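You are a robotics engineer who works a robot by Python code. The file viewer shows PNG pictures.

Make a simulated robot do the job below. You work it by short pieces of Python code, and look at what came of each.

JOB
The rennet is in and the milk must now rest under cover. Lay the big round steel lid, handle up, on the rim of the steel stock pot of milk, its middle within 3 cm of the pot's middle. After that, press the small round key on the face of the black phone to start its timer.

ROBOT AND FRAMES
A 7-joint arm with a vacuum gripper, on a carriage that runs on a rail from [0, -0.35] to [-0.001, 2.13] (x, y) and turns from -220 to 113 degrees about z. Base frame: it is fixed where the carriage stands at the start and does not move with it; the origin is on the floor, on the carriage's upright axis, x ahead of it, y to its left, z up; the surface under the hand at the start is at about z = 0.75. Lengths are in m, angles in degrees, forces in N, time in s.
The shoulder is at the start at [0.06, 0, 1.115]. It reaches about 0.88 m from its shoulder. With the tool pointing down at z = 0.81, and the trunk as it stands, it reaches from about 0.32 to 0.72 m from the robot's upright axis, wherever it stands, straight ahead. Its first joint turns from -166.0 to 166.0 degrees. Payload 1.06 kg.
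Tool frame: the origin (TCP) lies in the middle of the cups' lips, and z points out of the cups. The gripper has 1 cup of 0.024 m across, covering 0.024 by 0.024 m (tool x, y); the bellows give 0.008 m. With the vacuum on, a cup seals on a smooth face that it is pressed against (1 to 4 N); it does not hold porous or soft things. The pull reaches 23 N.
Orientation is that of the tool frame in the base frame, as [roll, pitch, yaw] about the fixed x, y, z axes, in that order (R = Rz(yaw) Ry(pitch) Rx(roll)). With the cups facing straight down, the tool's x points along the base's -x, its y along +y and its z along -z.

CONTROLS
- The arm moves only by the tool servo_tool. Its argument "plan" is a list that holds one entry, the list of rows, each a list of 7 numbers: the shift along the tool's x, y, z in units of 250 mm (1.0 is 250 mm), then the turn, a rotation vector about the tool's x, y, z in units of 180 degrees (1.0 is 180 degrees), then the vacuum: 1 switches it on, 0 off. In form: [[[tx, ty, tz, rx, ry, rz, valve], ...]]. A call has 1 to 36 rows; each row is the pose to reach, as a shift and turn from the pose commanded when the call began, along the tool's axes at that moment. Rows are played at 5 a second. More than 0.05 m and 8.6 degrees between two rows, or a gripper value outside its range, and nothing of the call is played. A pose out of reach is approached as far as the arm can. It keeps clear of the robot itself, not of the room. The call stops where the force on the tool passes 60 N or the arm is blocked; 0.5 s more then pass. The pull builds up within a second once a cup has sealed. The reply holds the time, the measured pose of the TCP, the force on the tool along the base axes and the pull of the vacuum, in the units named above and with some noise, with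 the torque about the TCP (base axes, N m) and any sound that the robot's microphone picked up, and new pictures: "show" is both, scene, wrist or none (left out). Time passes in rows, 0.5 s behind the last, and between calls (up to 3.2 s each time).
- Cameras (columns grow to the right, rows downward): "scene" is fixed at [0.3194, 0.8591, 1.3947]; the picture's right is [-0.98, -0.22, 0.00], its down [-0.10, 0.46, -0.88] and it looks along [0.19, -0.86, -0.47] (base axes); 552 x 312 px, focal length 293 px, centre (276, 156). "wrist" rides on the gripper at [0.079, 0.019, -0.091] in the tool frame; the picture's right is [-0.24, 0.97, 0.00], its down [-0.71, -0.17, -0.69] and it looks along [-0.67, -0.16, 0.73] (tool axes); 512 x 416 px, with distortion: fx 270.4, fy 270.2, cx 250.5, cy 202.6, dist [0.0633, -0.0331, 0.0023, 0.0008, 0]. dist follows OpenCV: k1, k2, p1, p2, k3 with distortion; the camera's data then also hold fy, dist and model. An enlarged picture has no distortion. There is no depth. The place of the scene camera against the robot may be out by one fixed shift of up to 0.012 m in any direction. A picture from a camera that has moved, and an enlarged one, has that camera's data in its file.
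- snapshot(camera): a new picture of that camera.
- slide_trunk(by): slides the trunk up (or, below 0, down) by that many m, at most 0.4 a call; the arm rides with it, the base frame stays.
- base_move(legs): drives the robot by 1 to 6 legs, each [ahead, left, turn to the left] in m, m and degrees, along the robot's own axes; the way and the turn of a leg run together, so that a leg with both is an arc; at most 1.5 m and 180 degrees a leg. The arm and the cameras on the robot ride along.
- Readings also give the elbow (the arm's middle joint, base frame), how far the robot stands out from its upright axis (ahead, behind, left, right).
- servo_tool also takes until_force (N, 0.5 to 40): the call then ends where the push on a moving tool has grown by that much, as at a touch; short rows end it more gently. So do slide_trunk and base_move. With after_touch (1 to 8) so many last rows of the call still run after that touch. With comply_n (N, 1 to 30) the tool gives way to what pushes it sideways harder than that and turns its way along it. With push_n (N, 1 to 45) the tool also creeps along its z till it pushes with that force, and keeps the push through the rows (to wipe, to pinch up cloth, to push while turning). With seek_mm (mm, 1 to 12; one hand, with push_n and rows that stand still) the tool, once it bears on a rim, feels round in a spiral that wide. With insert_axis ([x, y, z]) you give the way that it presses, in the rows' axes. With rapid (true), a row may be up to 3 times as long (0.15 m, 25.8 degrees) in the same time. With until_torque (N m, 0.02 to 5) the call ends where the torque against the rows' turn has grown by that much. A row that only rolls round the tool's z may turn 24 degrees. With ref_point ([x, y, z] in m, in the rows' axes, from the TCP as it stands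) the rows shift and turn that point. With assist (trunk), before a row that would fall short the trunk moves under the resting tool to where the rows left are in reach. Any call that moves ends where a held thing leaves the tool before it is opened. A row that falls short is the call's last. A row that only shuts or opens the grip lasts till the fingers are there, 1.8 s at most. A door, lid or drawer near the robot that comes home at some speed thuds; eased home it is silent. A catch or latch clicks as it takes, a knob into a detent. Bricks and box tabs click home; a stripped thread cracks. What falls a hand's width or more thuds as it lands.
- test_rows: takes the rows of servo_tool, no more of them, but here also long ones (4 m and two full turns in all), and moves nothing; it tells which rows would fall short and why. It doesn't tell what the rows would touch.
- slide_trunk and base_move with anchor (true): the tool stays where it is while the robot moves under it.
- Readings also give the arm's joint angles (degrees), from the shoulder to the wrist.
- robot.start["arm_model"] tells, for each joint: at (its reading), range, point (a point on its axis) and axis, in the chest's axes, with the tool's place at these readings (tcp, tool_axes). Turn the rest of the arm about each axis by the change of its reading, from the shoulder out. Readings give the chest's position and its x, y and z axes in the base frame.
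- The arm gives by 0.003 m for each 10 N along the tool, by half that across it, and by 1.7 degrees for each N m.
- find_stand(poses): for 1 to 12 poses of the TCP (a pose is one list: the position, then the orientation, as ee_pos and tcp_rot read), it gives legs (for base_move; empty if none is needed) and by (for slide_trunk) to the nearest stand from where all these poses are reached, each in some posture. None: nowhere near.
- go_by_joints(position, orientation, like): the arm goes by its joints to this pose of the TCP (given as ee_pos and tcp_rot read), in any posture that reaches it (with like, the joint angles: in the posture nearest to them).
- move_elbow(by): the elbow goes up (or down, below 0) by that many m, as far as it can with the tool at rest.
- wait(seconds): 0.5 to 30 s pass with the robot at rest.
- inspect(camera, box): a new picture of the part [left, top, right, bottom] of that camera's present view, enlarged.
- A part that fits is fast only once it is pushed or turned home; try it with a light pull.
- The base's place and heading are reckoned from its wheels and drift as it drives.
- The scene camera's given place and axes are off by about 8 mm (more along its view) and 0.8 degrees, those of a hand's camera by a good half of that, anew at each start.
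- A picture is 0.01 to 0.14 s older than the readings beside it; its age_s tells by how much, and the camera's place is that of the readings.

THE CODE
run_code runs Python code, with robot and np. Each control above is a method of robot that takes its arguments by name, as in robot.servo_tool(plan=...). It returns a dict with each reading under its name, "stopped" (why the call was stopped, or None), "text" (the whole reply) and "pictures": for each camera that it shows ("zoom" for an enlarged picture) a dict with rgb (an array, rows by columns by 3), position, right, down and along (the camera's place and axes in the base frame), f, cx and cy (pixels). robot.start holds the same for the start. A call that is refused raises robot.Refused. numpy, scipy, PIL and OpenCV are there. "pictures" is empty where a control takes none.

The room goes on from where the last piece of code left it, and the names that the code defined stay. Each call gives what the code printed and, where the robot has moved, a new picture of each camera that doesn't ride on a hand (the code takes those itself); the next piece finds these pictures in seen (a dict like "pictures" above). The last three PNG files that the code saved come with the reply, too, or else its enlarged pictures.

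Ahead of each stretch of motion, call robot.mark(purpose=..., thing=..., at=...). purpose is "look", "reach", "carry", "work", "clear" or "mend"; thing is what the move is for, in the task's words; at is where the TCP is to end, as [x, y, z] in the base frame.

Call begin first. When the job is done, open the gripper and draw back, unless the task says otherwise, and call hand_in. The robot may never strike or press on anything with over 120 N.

Request:
begin()

```text
The code runs in /workdir/runs/start0.
t: 0.0
ee_pos: [0.3765, -0.2357, 1.2489]
tcp_rot: [-180.0, 0.0, -180.0]
force: [0.8, -0.2, 0.5]
ft_torque: [-0.03, -0.02, 0.01]
pull: 0.0
joint angles: [-66.6, -21.2, -84.6, 94.4, -21.1, 87.8, -16.8]
elbow: [0.0485, -0.1205, 1.4266]
trunk travel left (down, up): [-0.522, 0.068]
robot x, y, heading: [-0.0021, 0.0006, 0.1]
stands out: [0.425, 0.223, 2.34, 0.56]
chest position: [-0.0005, -0.0001, 1.1153]
chest axes: [[1.0, 0.0, 0.0], [0.0, 1.0, 0.0], [0.0, 0.0, 1.0]]
at 0 s; pictures: scene
```

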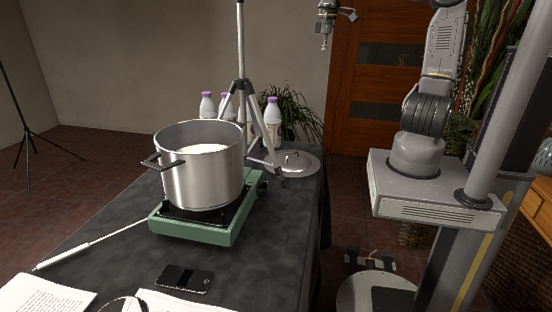

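```python
from PIL import Image
import json
print(robot.start.keys())
print(robot.start['arm_model'])
print({k:v for k,v in robot.start['pictures']['scene'].items() if k!='rgb'})
def sv(p,n,s=1):
    im=Image.fromarray(np.asarray(p['rgb']).astype(np.uint8))
    if s!=1: im=im.resize((int(im.width*s),int(im.height*s)),Image.LANCZOS)
    im.save(n)
def meta(p): return {k:v for k,v in p.items() if k!='rgb'}
r=robot.inspect(camera='scene',box=[250,130,340,190]); zl=r['pictures']['zoom']; sv(zl,'a.png'); print(meta(zl),zl['rgb'].shape)
r=robot.inspect(camera='scene',box=[130,100,280,250]); zp=r['pictures']['zoom']; sv(zp,'b.png'); print(meta(zp),zp['rgb'].shape)
r=robot.snapshot(camera='wrist'); w0=r['pictures']['wrist']; sv(w0,'c.png',2); print(meta(w0))
```

```text
dict_keys(['stopped', 'text', 't', 'ee_pos', 'tcp_rot', 'force', 'ft_torque', 'pull', 'joint angles', 'elbow', 'trunk travel left (down, up)', 'robot x, y, heading', 'stands out', 'chest position', 'chest axes', 'pictures', 'arm_model'])
{'at': [-66.57, -21.16, -84.61, 94.38, -21.08, 87.83, -16.78], 'range': [[-164.0, 164.0], [-84.0, 118.0], [-147.0, 147.0], [2.0, 147.0], [-164.0, 164.0], [-115.0, 115.0], [-172.0, 172.0]], 'point': [[0.06, 0.0, -0.1637], [0.06, 0.0, 0.0], [0.0457, -0.0329, 0.0927], [0.0475, -0.1214, 0.3103], [0.1513, -0.1667, 0.3406], [0.3774, -0.2351, 0.3318], [0.3775, -0.2351, 0.2618]], 'axis': [[0.0, 0.0, -1.0], [-0.9176, 0.3976, 0.0], [-0.1435, -0.3313, 0.9325], [0.2829, 0.8892, 0.3595], [0.9565, -0.2892, -0.0374], [0.2894, 0.9572, 0.0], [0.0005, -0.0002, -1.0]], 'slides': [False, False, False, False, False, False, False], 'tcp': [0.3775, -0.2351, 0.1338], 'tool_axes': [[-1.0, 0.0007, -0.0005], [0.0007, 1.0, -0.0002], [0.0005, -0.0002, -1.0]]}
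{'position': array([0.3194, 0.8591, 1.3947]), 'right': array([-0.9762, -0.217 ,  0.    ]), 'down': array([-0.1024,  0.4609, -0.8815]), 'along': array([ 0.1913, -0.8605, -0.4721]), 'f': 293.1, 'cx': 276.0, 'cy': 156.0, 'age_s': 0.099}
{'position': array([0.3194, 0.8591, 1.3947]), 'right': array([-0.9762, -0.217 ,  0.    ]), 'down': array([-0.1024,  0.4609, -0.8815]), 'along': array([ 0.1913, -0.8605, -0.4721]), 'f': 1524.2, 'cx': 177.2, 'cy': 135.2, 'age_s': 0.099} (312, 552, 3)
{'position': array([0.3194, 0.8591, 1.3947]), 'right': array([-0.9762, -0.217 ,  0.    ]), 'down': array([-0.1024,  0.4609, -0.8815]), 'along': array([ 0.1913, -0.8605, -0.4721]), 'f': 609.7, 'cx': 423.7, 'cy': 116.5, 'age_s': 0.099} (312, 552, 3)
{'position': array([ 0.2999, -0.2155,  1.3397]), 'right': array([2.363e-01, 9.717e-01, 7.000e-04]), 'down': array([ 0.7066, -0.1724,  0.6862]), 'along': array([ 0.6669, -0.1617, -0.7274]), 'f': 270.4, 'cx': 250.5, 'cy': 202.6, 'fy': 270.2, 'dist': array([ 0.0633, -0.0331,  0.0023,  0.0008,  0.    ]), 'model': 'radial', 'age_s': 0.093}
at 0 s; pictures: a.png, b.png, c.png
```

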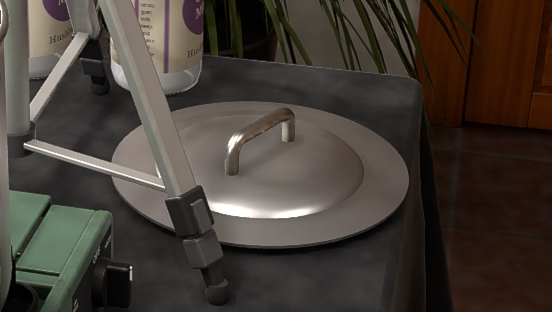

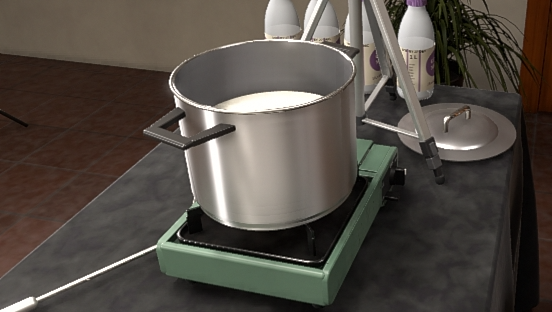

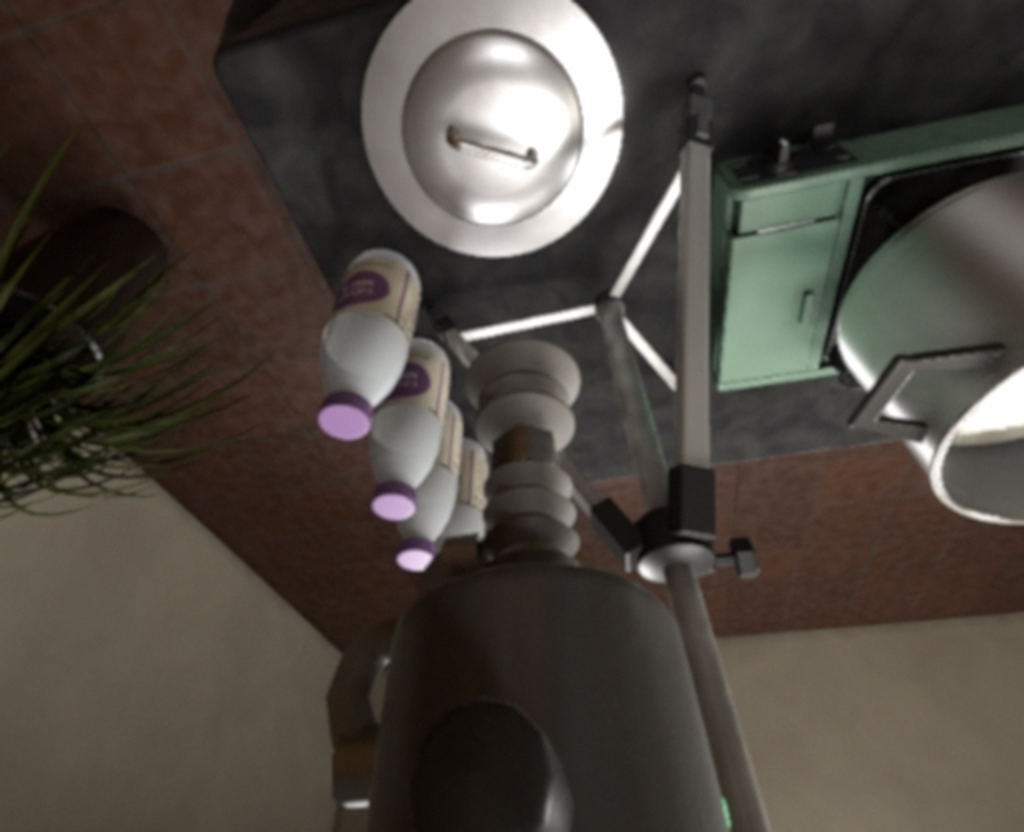

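```python
s0=robot.snapshot(camera='scene')['pictures']['scene']; sv(s0,'a.png',3)
r=robot.inspect(camera='scene',box=[145,255,225,300]); zph=r['pictures']['zoom']; sv(zph,'b.png',2); print(meta(zph),zph['rgb'].shape)
r=robot.inspect(camera='wrist',box=[170,0,330,135]); zw=r['pictures']['zoom']; sv(zw,'c.png',2); print(meta(zw),zw['rgb'].shape)
```

```text
{'position': array([0.3194, 0.8591, 1.3947]), 'right': array([-0.9762, -0.217 ,  0.    ]), 'down': array([-0.1024,  0.4609, -0.8815]), 'along': array([ 0.1913, -0.8605, -0.4721]), 'f': 2022.4, 'cx': 903.9, 'cy': -682.4, 'age_s': 0.099} (312, 552, 3)
{'position': array([ 0.2999, -0.2155,  1.3397]), 'right': array([2.363e-01, 9.717e-01, 7.000e-04]), 'down': array([ 0.7066, -0.1724,  0.6862]), 'along': array([ 0.6669, -0.1617, -0.7274]), 'f': 854.3, 'cx': 257.7, 'cy': 628.1, 'age_s': 0.093} (416, 512, 3)
at 0 s; pictures: a.png, b.png, c.png
```

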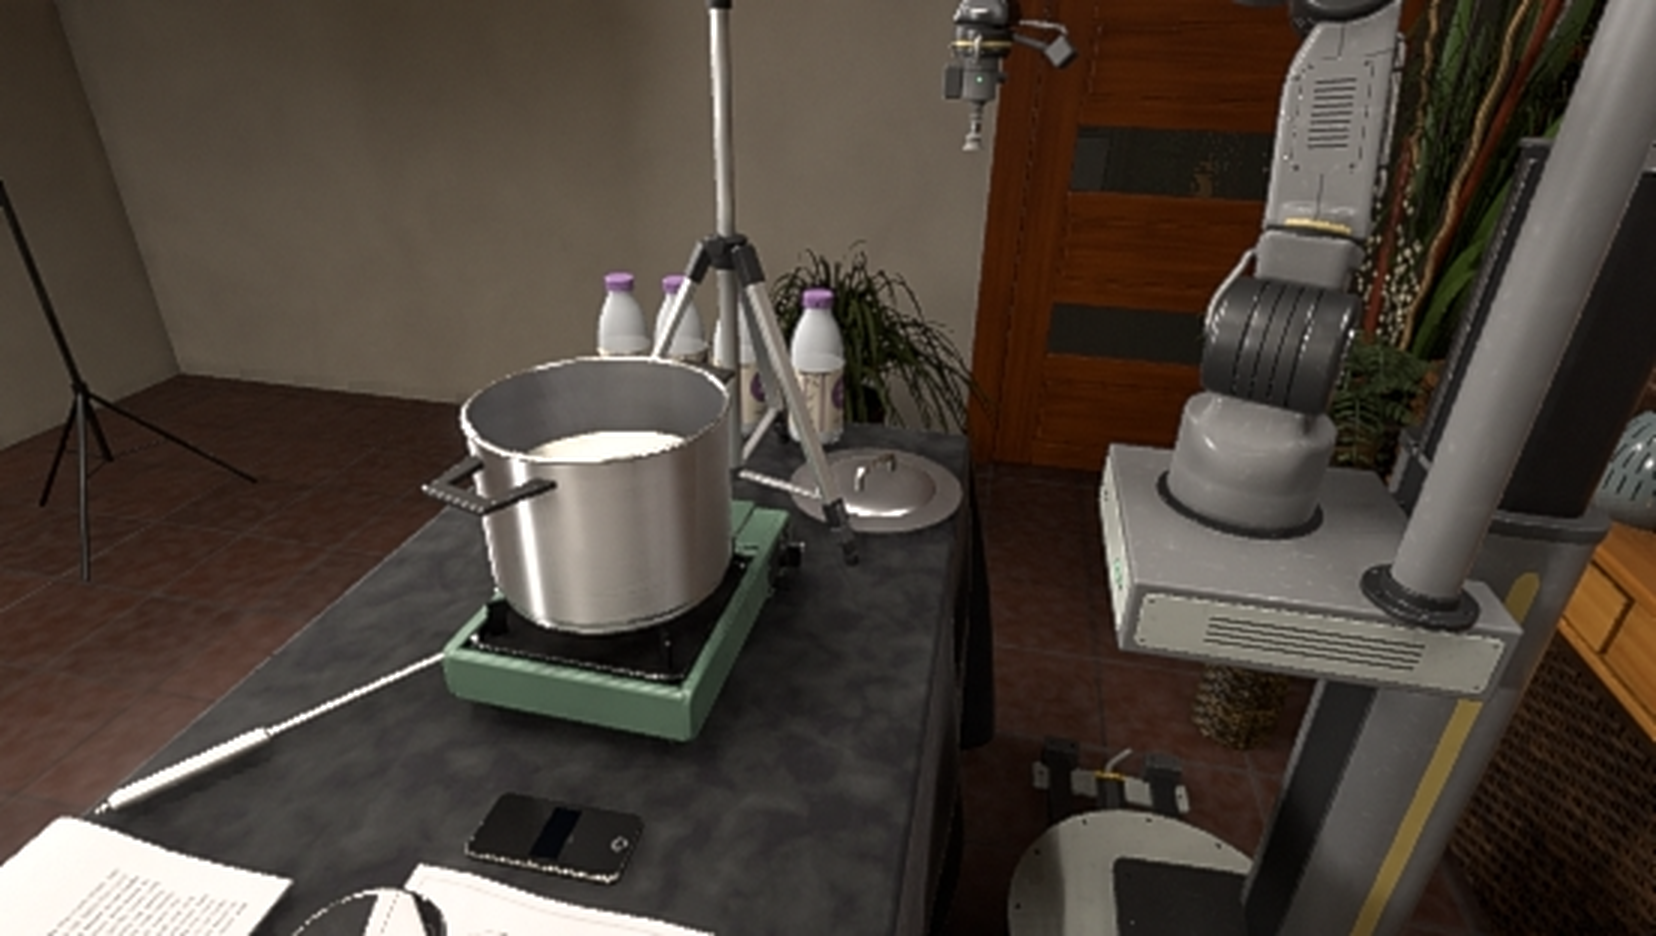

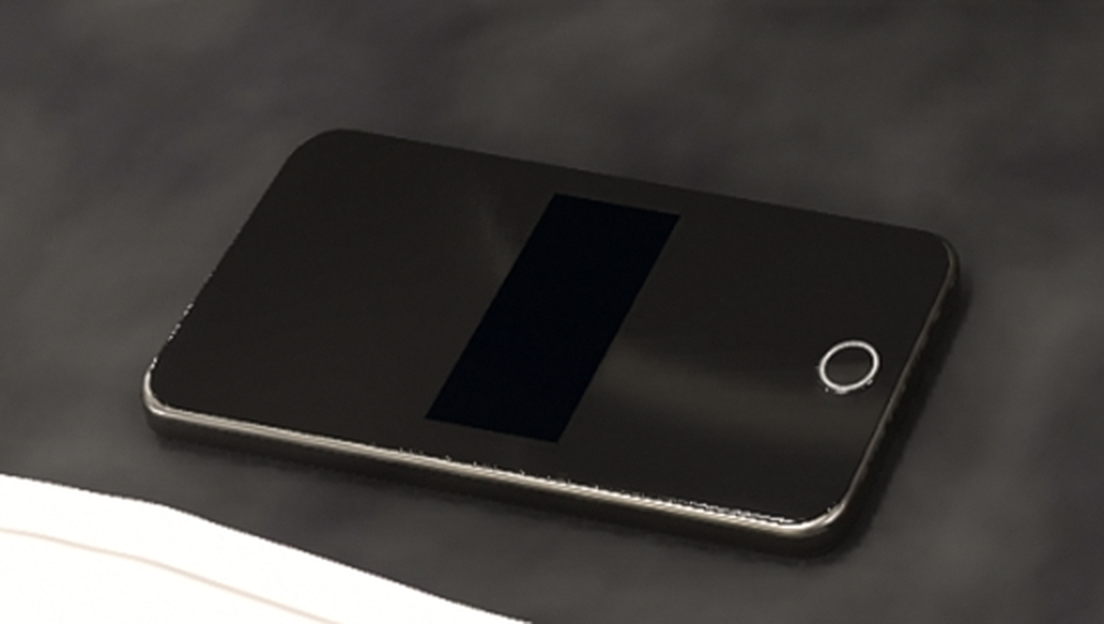

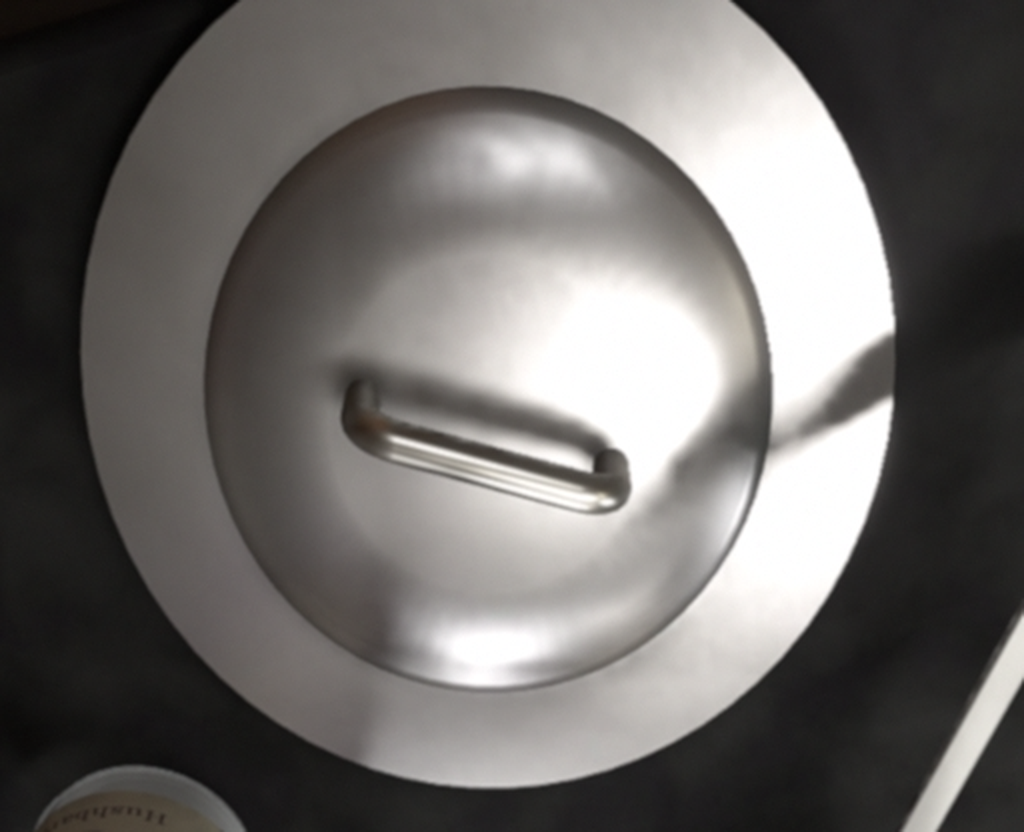

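```python
import cv2
from scipy.optimize import least_squares
from scipy.spatial.transform import Rotation as Rot
def ray(p,u,v):
    fy=p.get('fy',p['f'])
    if 'dist' in p:
        K=np.array([[p['f'],0,p['cx']],[0,fy,p['cy']],[0,0,1.]])
        x,y=cv2.undistortPoints(np.array([[[u,v]]],float),K,np.array(p['dist'],float))[0,0]
    else: x,y=(u-p['cx'])/p['f'],(v-p['cy'])/fy
    d=np.array(p['right'])*x+np.array(p['down'])*y+np.array(p['along'])
    return np.array(p['position']),d/np.linalg.norm(d)
def onz(p,u,v,z):
    o,d=ray(p,u,v); return o+d*(z-o[2])/d[2]
def proj(p,X):
    X=np.atleast_2d(X)-np.array(p['position'])
    z=X@p['along']; x=X@p['right']/z; y=X@p['down']/z
    if 'dist' in p:
        k1,k2,p1,p2,k3=p['dist']; r2=x*x+y*y; k=1+k1*r2+k2*r2**2
        x,y=x*k+2*p1*x*y+p2*(r2+2*x*x), y*k+p1*(r2+2*y*y)+2*p2*x*y
    return np.c_[x*p['f']+p['cx'],y*p.get('fy',p['f'])+p['cy']]
def tri(*obs):
    A=np.zeros((3,3));b=np.zeros(3);R=[]
    for p,u,v in obs:
        o,d=ray(p,u,v);M=np.eye(3)-np.outer(d,d);A+=M;b+=M@o;R.append((M,o))
    X=np.linalg.solve(A,b);return X.round(4),[round(float(np.linalg.norm(M@(X-o))),4) for M,o in R]
np.set_printoptions(precision=4,suppress=True)
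print('foot near',tri((zl,232,172),(zw,610/2,462/2)))
print('foot far',tri((zl,288,139),(zw,362/2,392/2)))
print('handle top',tri((zl,262,124),(zw,487/2,465/2)))
print('tripod hub',tri((s0,724/3,240/3),(w0,676/2,562/2)))
print('tripod foot',tri((s0,851/3,560/3),(w0,698/2,80/2)))
print('tripod low hub',tri((s0,735/3,472/3),(w0,610/2,305/2)))
print('bottle',tri((s0,818/3,292/3),(w0,344/2,420/2)))
print('tcp proj',proj(s0,robot.start['ee_pos'])*3, proj(w0,robot.start['ee_pos'])*2)
def circ(P):
    P=np.array(P)[:,:2];A=np.c_[2*P,np.ones(len(P))];s=np.linalg.lstsq(A,(P**2).sum(1),rcond=None)[0]
    r=np.sqrt(s[2]+s[0]**2+s[1]**2);return s[:2],round(r,4),round(np.std(np.linalg.norm(P-s[:2],axis=1)),5)
lw=[(80,350),(130,125),(235,3),(735,3),(850,170),(895,350),(850,575),(700,735),(490,788),(300,735),(150,590)]
ls=[(409,180),(380,219),(270,247),(380,140),(260,101),(190,108),(112,170),(140,212),(330,238),(320,111)]
dw=[(205,380),(490,87),(772,400),(490,690),(290,160),(700,185),(300,605),(690,600)]
for z in [.75,.76,.77,.78]:
    print(z,circ([onz(zw,u/2,v/2,z) for u,v in lw]),circ([onz(zl,u,v,z) for u,v in ls]),circ([onz(zw,u/2,v/2,z) for u,v in dw]))
r=robot.inspect(camera='scene',box=[140,110,255,175]); zr=r['pictures']['zoom']; sv(zr,'a.png',2)
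r=robot.inspect(camera='scene',box=[290,0,380,60]); zt=r['pictures']['zoom']; sv(zt,'b.png',2); print(proj(zt,robot.start['ee_pos'])*2)
r=robot.inspect(camera='wrist',box=[352,140,512,280]); zwp=r['pictures']['zoom']; sv(zwp,'c.png',2)
```

```text
foot near (array([ 0.5047, -0.231 ,  0.7637]), [0.0107, 0.0107])
foot far (array([ 0.4674, -0.3031,  0.7617]), [0.0119, 0.0119])
handle top (array([ 0.4866, -0.2672,  0.7927]), [0.0104, 0.0104])
tripod hub (array([ 0.6798, -0.1757,  1.1287]), [0.0022, 0.0022])
tripod foot (array([ 0.4843, -0.0664,  0.753 ]), [0.011, 0.011])
tripod low hub (array([ 0.677 , -0.1743,  0.8014]), [0.0076, 0.0076])
bottle (array([ 0.6193, -0.4429,  0.9845]), [0.0075, 0.0075])
tcp proj [[984.4678 139.3544]] [[493.8536 384.1134]]
0.75 (array([ 0.4767, -0.2666]), np.float64(0.1309), np.float64(0.00135)) (array([ 0.4995, -0.2727]), np.float64(0.1258), np.float64(0.002)) (array([ 0.4758, -0.2667]), np.float64(0.0913), np.float64(0.00076))
0.76 (array([ 0.4737, -0.2657]), np.float64(0.1287), np.float64(0.00133)) (array([ 0.4968, -0.2551]), np.float64(0.1239), np.float64(0.00197)) (array([ 0.4728, -0.2658]), np.float64(0.0898), np.float64(0.00075))
0.77 (array([ 0.4707, -0.2649]), np.float64(0.1265), np.float64(0.00131)) (array([ 0.494 , -0.2375]), np.float64(0.1219), np.float64(0.00193)) (array([ 0.4698, -0.2649]), np.float64(0.0882), np.float64(0.00073))
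0.78 (array([ 0.4677, -0.264 ]), np.float64(0.1243), np.float64(0.00128)) (array([ 0.4912, -0.22  ]), np.float64(0.12), np.float64(0.0019)) (array([ 0.4668, -0.2641]), np.float64(0.0867), np.float64(0.00072))
[[480.8502 483.0355]]
at 0 s; pictures: a.png, b.png, c.png
```

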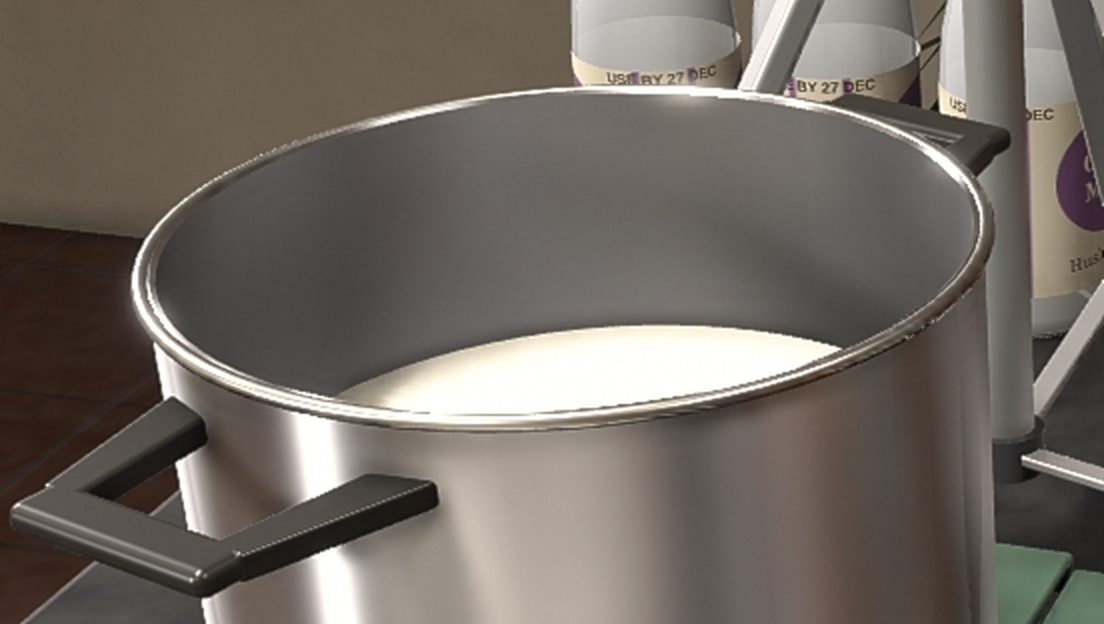

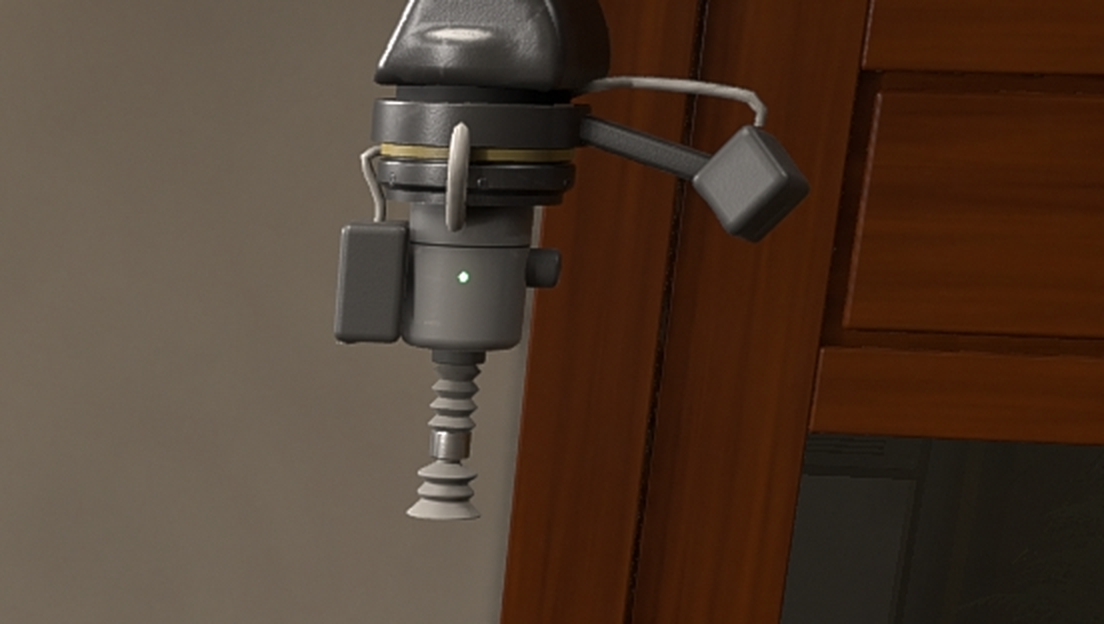

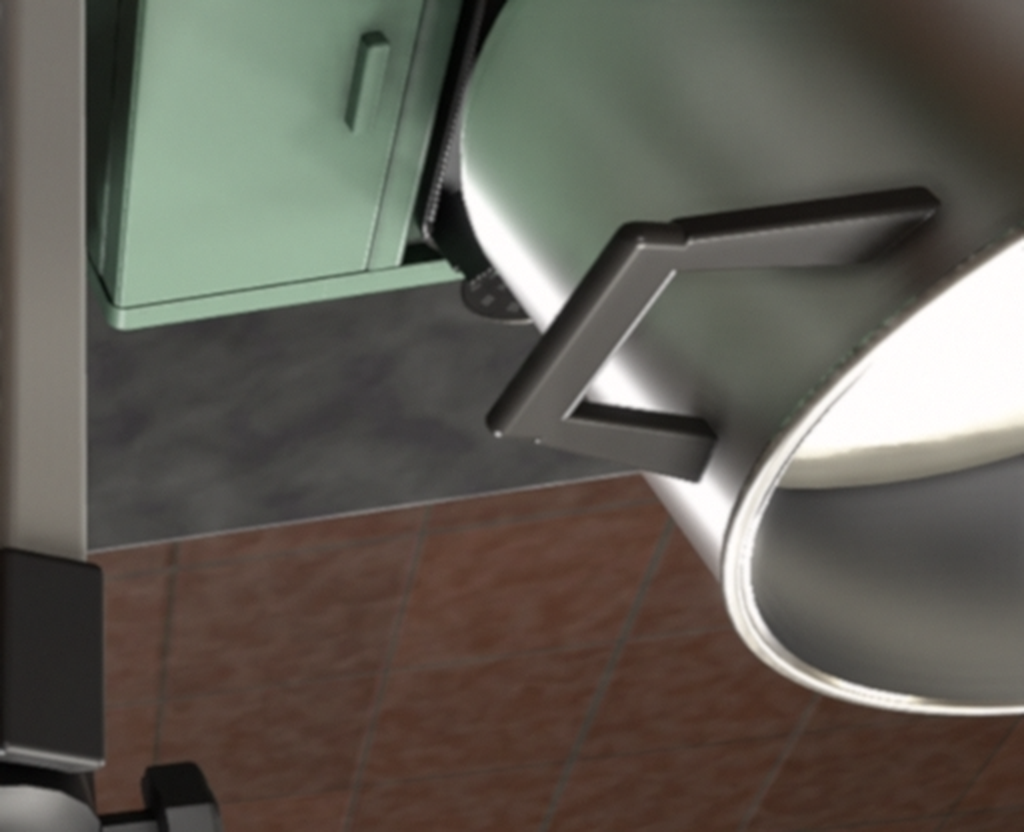

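```python
r=robot.inspect(camera='wrist',box=[210,150,310,240]); zc=r['pictures']['zoom']; sv(zc,'a.png',2)
print(r['text'])
th=np.linspace(0,2*np.pi,9)
print(proj(zc,np.array(robot.start['ee_pos'])+0.012*np.c_[np.cos(th),np.sin(th),0*th])*2)
r=robot.inspect(camera='wrist',box=[320,20,460,130]); zw2=r['pictures']['zoom']; sv(zw2,'b.png',2)
r=robot.inspect(camera='scene',box=[225,150,305,200]); zs2=r['pictures']['zoom']; sv(zs2,'c.png',2)
```

```text
4.63 times; it has an f, cx and cy of its own
[[448.8457 560.2615]
 [598.3536 483.2673]
 [637.2725 343.6567]
 [527.1968 218.2875]
 [326.0542 193.2474]
 [169.4367 287.6727]
 [153.5846 432.8105]
 [270.8356 540.7838]
 [448.8457 560.2615]]
at 0 s; pictures: a.png, b.png, c.png
```

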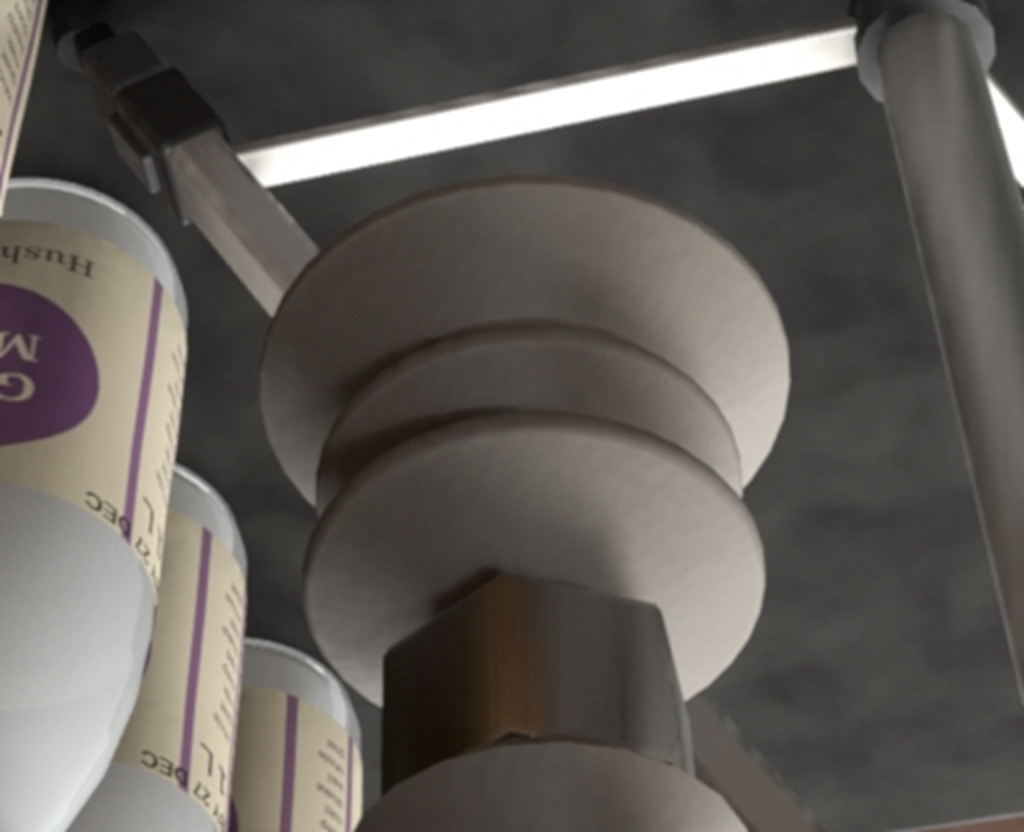

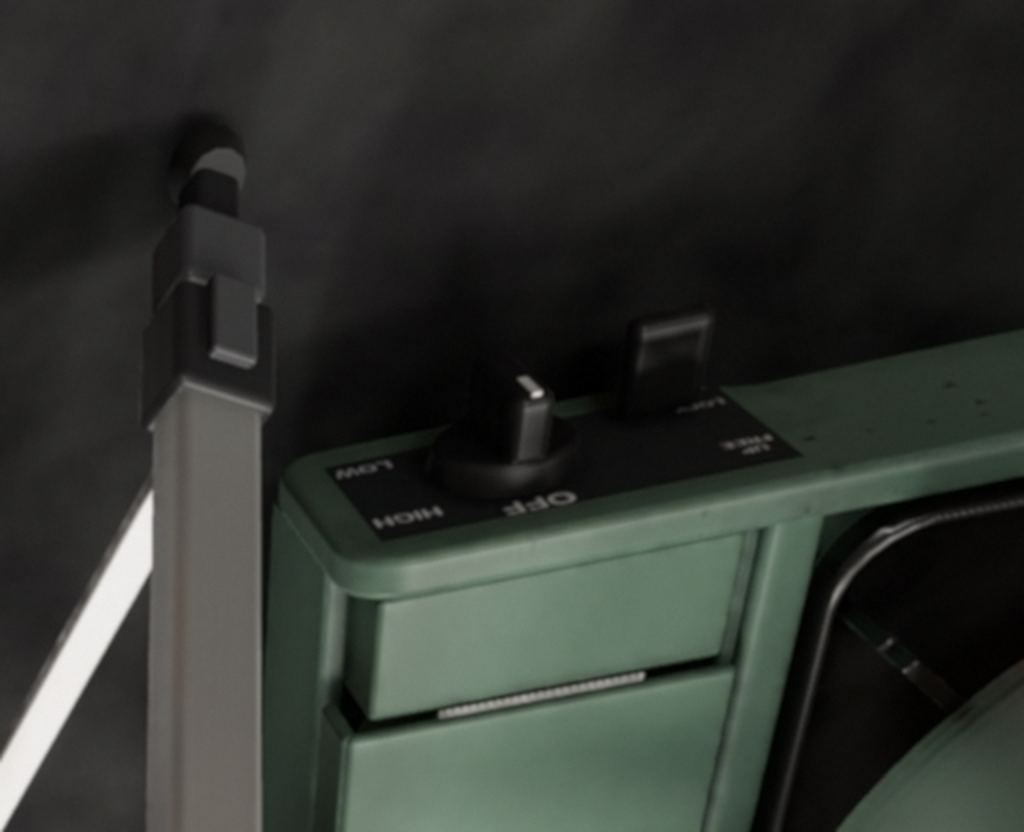

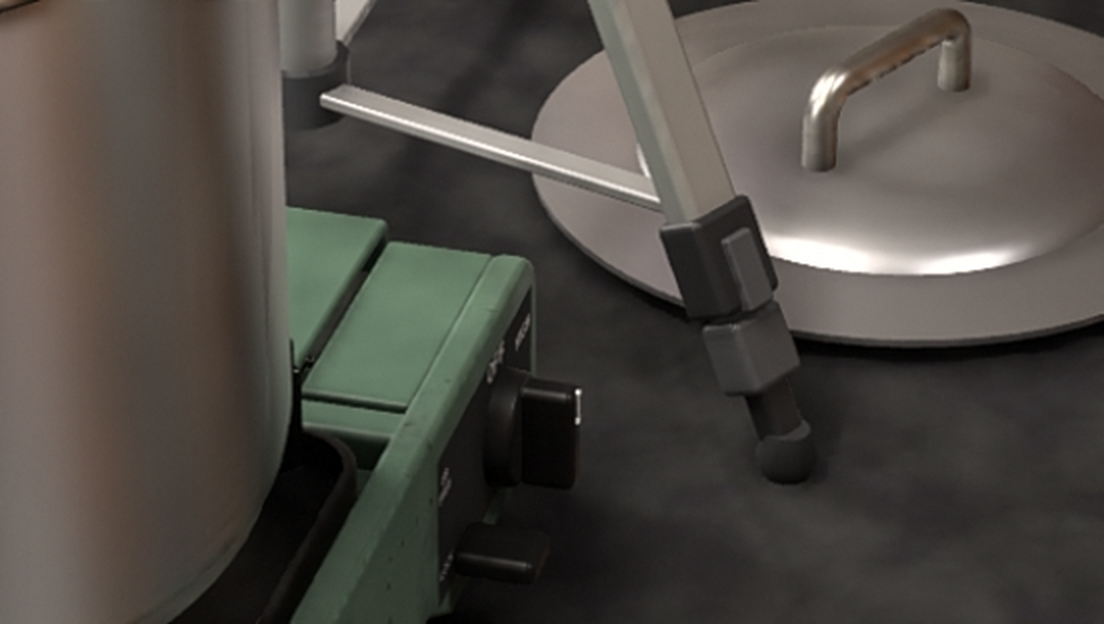

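```python
def isscene(p): return np.linalg.norm(np.array(p['position'])-s0['position'])<1e-3
def corr(p,c=None):
    if c is None: c=CAL
    c=c[:6] if isscene(p) else c[6:12]
    M=np.c_[p['right'],p['down'],p['along']]
    q=dict(p); q['position']=np.array(p['position'])+M@c[:3]
    M2=M@Rot.from_rotvec(c[3:]).as_matrix()
    q['right'],q['down'],q['along']=M2.T
    return q
h=lambda L:[(u/2,v/2) for u,v in L]
PTS={'fn':[(zs2,819/2,164/2),(zw,610/2,463/2)],
 'ff':[(zs2,955/2,85/2),(zw,362/2,393/2)],
 'knob':[(zs2,577/2,391/2),(zw2,537/2,393/2)],
 'ball':[(zs2,786/2,456/2),(zw2,207/2,152/2)],
 'c1':[(zs2,391/2,242/2),(zw2,369/2,719/2)],
 'c2':[(zs2,303/2,390/2),(zw2,718/2,654/2)],
 'hub':[(s0,724/3,240/3),(w0,676/2,562/2)],
 'bot':[(s0,818/3,292/3),(w0,344/2,420/2)],
 'ph':[(zr,1003/2,131/2),(zwp,637/2,240/2)]}
KNOWN=[(zt,443/2,516/2,np.array(robot.start['ee_pos']))]
CIRC={'lid':[(zw,h(lw)),(zl,ls)],
 'dome':[(zw,h(dw)),(zs2,h([(800,263),(900,275),(1000,268),(1080,240)])),(zl,[(364,172)])],
 'pot':[(zr,h([(142,280),(190,205),(330,134),(480,101),(620,91),(760,97),(900,131),(984,215),(930,305),(800,365),(650,402),(480,418),(320,402),(200,358)])),(zwp,h([(1010,247),(880,345),(790,440),(738,540),(745,620),(820,681),(930,706),(1015,710)]))]}
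cup=h([(261,380),(300,275),(400,203),(530,177),(650,200),(750,275),(790,375),(765,465),(290,470)])
CUPS=[(zc,cup,np.array(robot.start['ee_pos']))]
C0={'lid':[.48,-.26,.76,.127],'dome':[.48,-.26,.76,.09],'pot':[.62,.17,1.03,.12]}
EXTRA=[]
def bundle():
    global CAL,SOL
    pk=list(PTS);ck=list(CIRC)
    x0=np.r_[np.zeros(12),np.concatenate([tri(*PTS[k])[0] for k in pk]),np.concatenate([C0[k] for k in ck])]
    def unpack(x):
        S={k:x[12+3*i:15+3*i] for i,k in enumerate(pk)};n=12+3*len(pk)
        S.update({k:x[n+4*i:n+4*i+4] for i,k in enumerate(ck)});return S
    def sg(p): return max(0.0012,1.0/p['f'])
    def cres(p,L,cc):
        out=[]
        th=np.linspace(0,2*np.pi,721);P=proj(p,np.c_[cc[0]+cc[3]*np.cos(th),cc[1]+cc[3]*np.sin(th),cc[2]+0*th])
        for u,v in L:
            i=np.argmin(((P[:-1]-[u,v])**2).sum(1));t=P[i+1]-P[i];t/=np.linalg.norm(t);d=np.array([u,v])-P[i]
            out.append((t[0]*d[1]-t[1]*d[0])/p['f'])
        return np.array(out)
    def res(x):
        c=x[:12];S=unpack(x)
        R=list(c/np.array([.008,.008,.012,.01,.01,.01,.004,.004,.005,.006,.006,.006]))
        for k in pk:
            for p,u,v in PTS[k]: R+=list((proj(corr(p,c),S[k])[0]-[u,v])/p['f']/sg(p))
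        for p,u,v,X in KNOWN: R+=list((proj(corr(p,c),X)[0]-[u,v])/p['f']/sg(p))
        for k in ck:
            for p,L in CIRC[k]: R+=list(cres(corr(p,c),L,S[k])/sg(p)/1.3)
        for p,L,X in CUPS: R+=list(cres(corr(p,c),L,np.r_[X,.0122])/.008)
        R+=list((S['lid'][:2]-S['dome'][:2])/.001)
        for f in EXTRA: R+=list(np.atleast_1d(f(S)))
        return np.array(R)
    o=least_squares(res,x0,loss='soft_l1',x_scale=.01)
    CAL=o.x[:12];SOL=unpack(o.x);sd=np.sqrt(np.diag(np.linalg.inv(o.jac.T@o.jac)));SD=unpack(sd)
    print('cal',CAL,'rms',np.sqrt(np.mean(o.fun**2)),np.abs(o.fun).max())
    for k in SOL: print(k,SOL[k],SD[k])
bundle()
for z in (.75,.76): print('key',onz(corr(zph),849/2,366/2,z))
```

```text
cal [-0.0018  0.0043  0.0022  0.0105  0.0191 -0.0136 -0.006  -0.0011  0.0041
 -0.0086 -0.0011 -0.0045] rms 0.7434283693925815 3.1298796380952374
fn [ 0.4937 -0.2395  0.7759] [0.0029 0.0028 0.0056]
ff [ 0.4558 -0.3093  0.7761] [0.0027 0.0031 0.0057]
knob [ 0.5278 -0.0165  0.8163] [0.0032 0.0033 0.005 ]
ball [ 0.4731 -0.0806  0.7602] [0.003  0.003  0.0057]
c1 [ 0.5955 -0.0571  0.8341] [0.0036 0.0031 0.0049]
c2 [0.5974 0.0284 0.8344] [0.0038 0.0037 0.005 ]
hub [ 0.6668 -0.1837  1.1336] [0.0049 0.0023 0.0031]
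bot [ 0.5996 -0.4372  1.0003] [0.0063 0.0056 0.0067]
ph [ 0.6035 -0.0094  1.0341] [0.0032 0.003  0.0029]
lid [ 0.4761 -0.2747  0.7647  0.127 ] [0.0028 0.003  0.0056 0.0015]
dome [ 0.4755 -0.2745  0.766   0.0886] [0.0028 0.0029 0.0055 0.0011]
pot [0.686  0.1485 1.0533 0.1206] [0.0041 0.0044 0.0028 0.0014]
key [0.5909 0.3848 0.75  ]
key [0.5867 0.3922 0.76  ]
at 0 s; pictures: none, as the robot has not moved
```

```python
R0=Rot.from_euler('xyz',[-180,0,-180],degrees=True)
cmdP=np.array(robot.start['ee_pos'],float);cmdR=R0
from scipy.interpolate import CubicSpline, PchipInterpolator
def mkrows(Ps,Rs,valve,P0=None,Q0=None):
    P0=cmdP if P0 is None else P0;Q0=cmdR if Q0 is None else Q0
    V=valve if hasattr(valve,'__len__') else [valve]*len(Ps)
    return [[*map(float,Q0.inv().apply(np.array(P)-P0)/.25),*map(float,(Q0.inv()*R).as_rotvec()/np.pi),int(v)] for P,R,v in zip(Ps,Rs,V)]
def path(way,Rend=None,step=.04,ramp=3,n=None):
    W=np.vstack([cmdP]+[np.array(w,float) for w in way]);s=np.r_[0,np.cumsum(np.linalg.norm(np.diff(W,axis=0),axis=1))]
    f=PchipInterpolator(s,W) if len(W)>2 else (lambda t: W[0]+np.outer(t/s[-1],W[1]-W[0]))
    D=f(np.linspace(0,s[-1],1000));L=np.r_[0,np.cumsum(np.linalg.norm(np.diff(D,axis=0),axis=1))]
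    def prof(n): 
        i=np.arange(n);return np.minimum(1,np.minimum(i+.7,n-i-.3)/ramp)
    if n is None:
        n=2
        while (prof(n)/prof(n).sum()).max()*L[-1]>step: n+=1
    u=np.cumsum(prof(n))/prof(n).sum()
    Ps=np.c_[[np.interp(u*L[-1],L,D[:,k]) for k in range(3)]].T
    Rend=cmdR if Rend is None else Rend;rv=(cmdR.inv()*Rend).as_rotvec()
    return Ps,[cmdR*Rot.from_rotvec(rv*a) for a in u]
def run(Ps,Rs,valve,**kw):
    global cmdP,cmdR,last
    last=robot.servo_tool(plan=[mkrows(Ps,Rs,valve)],**kw)
    if last['stopped']: cmdP=np.array(last['ee_pos'],float);cmdR=Rs[-1]
    else: cmdP=np.array(Ps[-1],float);cmdR=Rs[-1]
    print(last['text']);return last
o=[-180,0,-180]
for ps in ([[.456,-.264,.77]+o,[.40,-.17,1.12]+o,[.667,.159,1.12]+o],[[.587,.392,.75]+o],[[.456,-.264,.77]+o,[.40,-.17,1.12]+o,[.667,.159,1.12]+o,[.595,.40,.745]+o]):
    print(robot.find_stand(poses=ps)['text'])
W=[[.456,-.264,.87],[.456,-.264,.77],[.41,-.26,1.0],[.40,-.15,1.12],[.48,.05,1.12],[.667,.159,1.12],[.667,.159,1.06],[.667,.159,1.14],[.56,.39,1.1],[.587,.392,.85],[.587,.392,.75]]
print(robot.test_rows(plan=[mkrows(W,[R0]*len(W),0)])['text'])
print('handle top',tri((corr(zs2),888/2,52/2),(corr(zw),487/2,465/2)))
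```

```text
legs: [[0.0, 0.0755, 0.0]]
by: 0.0
legs: [[-0.0002, 0.3005, 0.0]]
by: -0.1
legs: [[-0.0001, 0.15, 0.0]]
by: 0.0
would fall short: row 6, 7, 8, 9, 10, 11 (row 6: joint 1 at its end (1 is at the shoulder); short by 0.026 m and 0.0 degrees; another posture of the arm reaches the last pose; with assist the robot looks for a place from which the rows are in reach)
handle top (array([ 0.4764, -0.2745,  0.8044]), [0.0005, 0.0005])
at 0 s; pictures: scene
```

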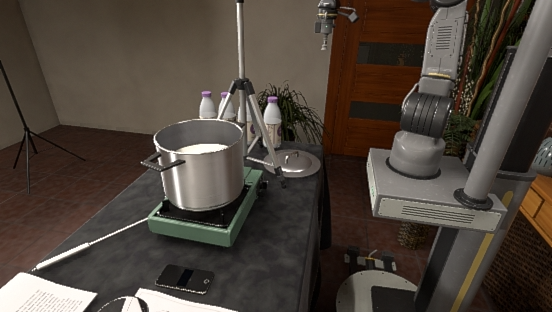

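```python
AM=robot.start['arm_model'];q0=np.array(AM['at']);CH=np.array(robot.start['chest position'])
def fk(q,ch=None):
    ch=CH if ch is None else ch
    R=np.eye(3);t=np.zeros(3);pts=[]
    for i in range(7):
        p=np.array(AM['point'][i]);a=np.array(AM['axis'][i]);a=a/np.linalg.norm(a)
        pts.append(R@p+t+ch)
        Ri=Rot.from_rotvec(a*np.radians(q[i]-q0[i])).as_matrix()
        t=t+R@(p-Ri@p);R=R@Ri
    return R@np.array(AM['tcp'])+t+ch,R@np.array(AM['tool_axes']).T,np.array(pts)
lo,hi=np.array(AM['range']).T
def ik(P,R,like,ch=None,w=np.ones(7)):
    def f(q):
        p,M,_=fk(q,ch);return np.r_[(p-P)*1000,Rot.from_matrix(M@R.as_matrix().T).as_rotvec()*500,(q-like)*.005*w]
    o=least_squares(f,np.clip(like,lo+1,hi-1),bounds=(lo,hi));return o.x,np.linalg.norm(o.fun[:6])
print([ (a,round(np.linalg.norm(fk([0,0,0,a,0,0,0])[2][5]-fk([0,0,0,a,0,0,0])[2][1]),3)) for a in (2,10,20,30,40,50)])
for j3 in (-20,0,20):
  for hz in (.88,):
    q,e=ik(np.array([.452,-.262,hz]),R0,np.array([35+j3*.7,50,j3,90,0,40,0.]),w=np.array([.1,.1,5,.1,.1,.1,.1]));print(j3,q.round(1),e)
    for a in np.linspace(0,1,7):
        p,M,pts=fk(q0+(q-q0)*a);print('  ',p,M[:,2],'elb',pts[3],'wr',pts[5])
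for P in W: 
    q,e=ik(np.array(P),R0,np.array([0,50,0,90,0,40,0.]),w=np.array([.1,.1,5,.1,.1,.1,.1]));print(P,q.round(1),round(e,2))
```

```text
[(2, np.float64(0.68)), (10, np.float64(0.683)), (20, np.float64(0.682)), (30, np.float64(0.675)), (40, np.float64(0.663)), (50, np.float64(0.647))]
-20 [ 17.6  42.5 -20.  104.7  22.7  36.7 -51.2] 4.967529801346894e-06
   [ 0.377  -0.2352  1.2491] [ 0.0005 -0.0002 -1.    ] elb [ 0.047  -0.1215  1.4256] wr [ 0.3769 -0.2352  1.4471]
   [ 0.4019 -0.2108  1.2647] [ 0.1022 -0.1047 -0.9892] elb [ 0.0569 -0.0618  1.443 ] wr [ 0.3817 -0.1901  1.4606]
   [ 0.4379 -0.1961  1.2429] [ 0.135  -0.18   -0.9744] elb [ 0.0934 -0.0152  1.4467] wr [ 0.4112 -0.1605  1.4358]
   [ 0.4728 -0.1995  1.1842] [ 0.1184 -0.2087 -0.9708] elb [0.1477 0.0079 1.4368] wr [ 0.4493 -0.1582  1.3764]
   [ 0.4916 -0.2195  1.0959] [ 0.0744 -0.1852 -0.9799] elb [0.2075 0.0023 1.4141] wr [ 0.4769 -0.1828  1.2899]
   [ 0.4846 -0.2453  0.9899] [ 0.0271 -0.1118 -0.9934] elb [ 0.2599 -0.0316  1.3799] wr [ 0.4793 -0.2232  1.1866]
   [ 0.452 -0.262  0.88 ] [ 0.  0. -1.] elb [ 0.2934 -0.0877  1.3362] wr [ 0.452 -0.262  1.078]
0 [ 33.7  40.6   0.  104.8  -0.   34.7 -33.7] 2.685298743792878e-06
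   [ 0.377  -0.2352  1.2491] [ 0.0005 -0.0002 -1.    ] elb [ 0.047  -0.1215  1.4256] wr [ 0.3769 -0.2352  1.4471]
   [ 0.3991 -0.2193  1.2707] [ 0.0989 -0.1688 -0.9807] elb [ 0.0537 -0.061   1.4431] wr [ 0.3795 -0.1859  1.4649]
   [ 0.4342 -0.2116  1.2499] [ 0.1133 -0.2886 -0.9507] elb [ 0.0907 -0.0165  1.4469] wr [ 0.4118 -0.1545  1.4381]
   [ 0.468  -0.221   1.1868] [ 0.0756 -0.3338 -0.9396] elb [ 0.146  -0.0005  1.4373] wr [ 0.453  -0.1549  1.3728]
   [ 0.4838 -0.2427  1.0916] [ 0.019  -0.2957 -0.9551] elb [ 0.2034 -0.0183  1.4155] wr [ 0.48   -0.1842  1.2807]
   [ 0.4752 -0.2613  0.9822] [-0.02   -0.1773 -0.984 ] elb [ 0.2464 -0.0666  1.3833] wr [ 0.4792 -0.2263  1.177 ]
   [ 0.452 -0.262  0.88 ] [ 0.  0. -1.] elb [ 0.2622 -0.1354  1.3429] wr [ 0.452 -0.262  1.078]
20 [ 49.8  42.5  20.  104.8 -22.7  36.7 -16.2] 1.474486685118883e-06
   [ 0.377  -0.2352  1.2491] [ 0.0005 -0.0002 -1.    ] elb [ 0.047  -0.1215  1.4256] wr [ 0.3769 -0.2352  1.4471]
   [ 0.3954 -0.2256  1.2767] [ 0.0786 -0.2374 -0.9682] elb [ 0.0528 -0.0574  1.4437] wr [ 0.3798 -0.1787  1.4684]
   [ 0.4301 -0.2237  1.2547] [ 0.0603 -0.4003 -0.9144] elb [ 0.0941 -0.0137  1.4467] wr [ 0.4181 -0.1445  1.4357]
   [ 0.4628 -0.2395  1.1836] [-0.0033 -0.4566 -0.8896] elb [ 0.1534 -0.0062  1.4352] wr [ 0.4635 -0.1491  1.3597]
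   [ 0.4744 -0.2633  1.0785] [-0.0677 -0.3999 -0.9141] elb [ 0.2084 -0.0387  1.4111] wr [ 0.4878 -0.1842  1.2595]
   [ 0.4638 -0.2742  0.9666] [-0.0858 -0.2358 -0.968 ] elb [ 0.2383 -0.1031  1.3772] wr [ 0.4808 -0.2275  1.1582]
   [ 0.452 -0.262  0.88 ] [ 0.  0. -1.] elb [ 0.2302 -0.1825  1.3362] wr [ 0.452 -0.262  1.078]
[0.456, -0.264, 0.87] [ 33.7  42.4   0.  103.5  -0.   34.1 -33.6] 0.0
[0.456, -0.264, 0.77] [ 33.7  56.4   0.   98.7  -0.   24.9 -33.6] 0.0
[0.41, -0.26, 1.0] [ 36.6  21.9  -0.  111.4   0.   46.8 -36.6] 0.0
[0.4, -0.15, 1.12] [ 23.8   1.7  -0.  115.8   0.   62.5 -23.8] 0.0
[0.48, 0.05, 1.12] [ -6.8  10.    0.  105.6   0.   64.3   6.8] 0.0
[0.667, 0.159, 1.12] [-14.7  50.4   0.   42.4   0.   87.2  14.7] 0.0
[0.667, 0.159, 1.06] [-14.7  50.9   0.   51.4   0.   77.7  14.7] 0.0
[0.667, 0.159, 1.14] [-14.7  51.1   0.   37.9   0.   91.   14.7] 0.0
[0.56, 0.39, 1.1] [-37.9  52.4   0.   42.1   0.   85.5  37.9] 0.0
[0.587, 0.392, 0.85] [-36.6  74.4  -0.   41.9   0.   63.7  36.6] 0.0
[0.587, 0.392, 0.75] [-36.6  90.9  -0.   26.1   0.   63.   36.6] 0.0
at 0 s; pictures: none, as the robot has not moved
```

```python
robot.mark(purpose='reach',thing='big round steel lid',at=[.456,-.264,.777])
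H=np.array([.455,-.263,.87])
q,e=ik(H,R0,np.array([25,45,-12,100,12,36,-44.]),w=np.array([.1,.1,5,.1,.1,.1,.1]));print(q)
last=robot.go_by_joints(position=H.tolist(),orientation=[-180,0,-180],like=q.tolist());print(last['text'])
cmdP=H.copy();cmdR=R0
r=robot.snapshot(camera='wrist');w1=r['pictures']['wrist'];sv(w1,'a.png',2)
P1=np.array(last['ee_pos'])
r=robot.inspect(camera='scene',box=[250,125,340,180]); zl1=r['pictures']['zoom']; sv(zl1,'b.png',2)
print(proj(corr(zl1),P1)*2, proj(corr(w1),[SOL['fn'],SOL['ff']])*2)
```

```text
[ 23.9555  42.93   -11.9984 103.8318  14.3922  34.7299 -44.7038]
t: 3.2
ee_pos: [0.4556, -0.2631, 0.8694]
tcp_rot: [180.0, 0.3, 179.9]
force: [0.2, -0.3, -0.4]
ft_torque: [0.05, -0.01, 0.01]
pull: 0.1
joint angles: [24.6, 42.8, -11.2, 104.0, 13.7, 34.3, -44.2]
elbow: [0.2867, -0.1125, 1.3357]
trunk travel left (down, up): [-0.522, 0.068]
robot x, y, heading: [-0.0021, 0.0006, 0.1]
stands out: [0.513, 0.223, 2.34, 0.56]
chest position: [0.0003, -0.0001, 1.1148]
chest axes: [[1.0, 0.0, -0.0001], [0.0, 1.0, -0.0001], [0.0001, 0.0001, 1.0]]
[[576.6304 196.3007]] [[599.7956 286.0518]
 [390.8134 235.3741]]
at 3 s; pictures: scene, a.png, b.png
```

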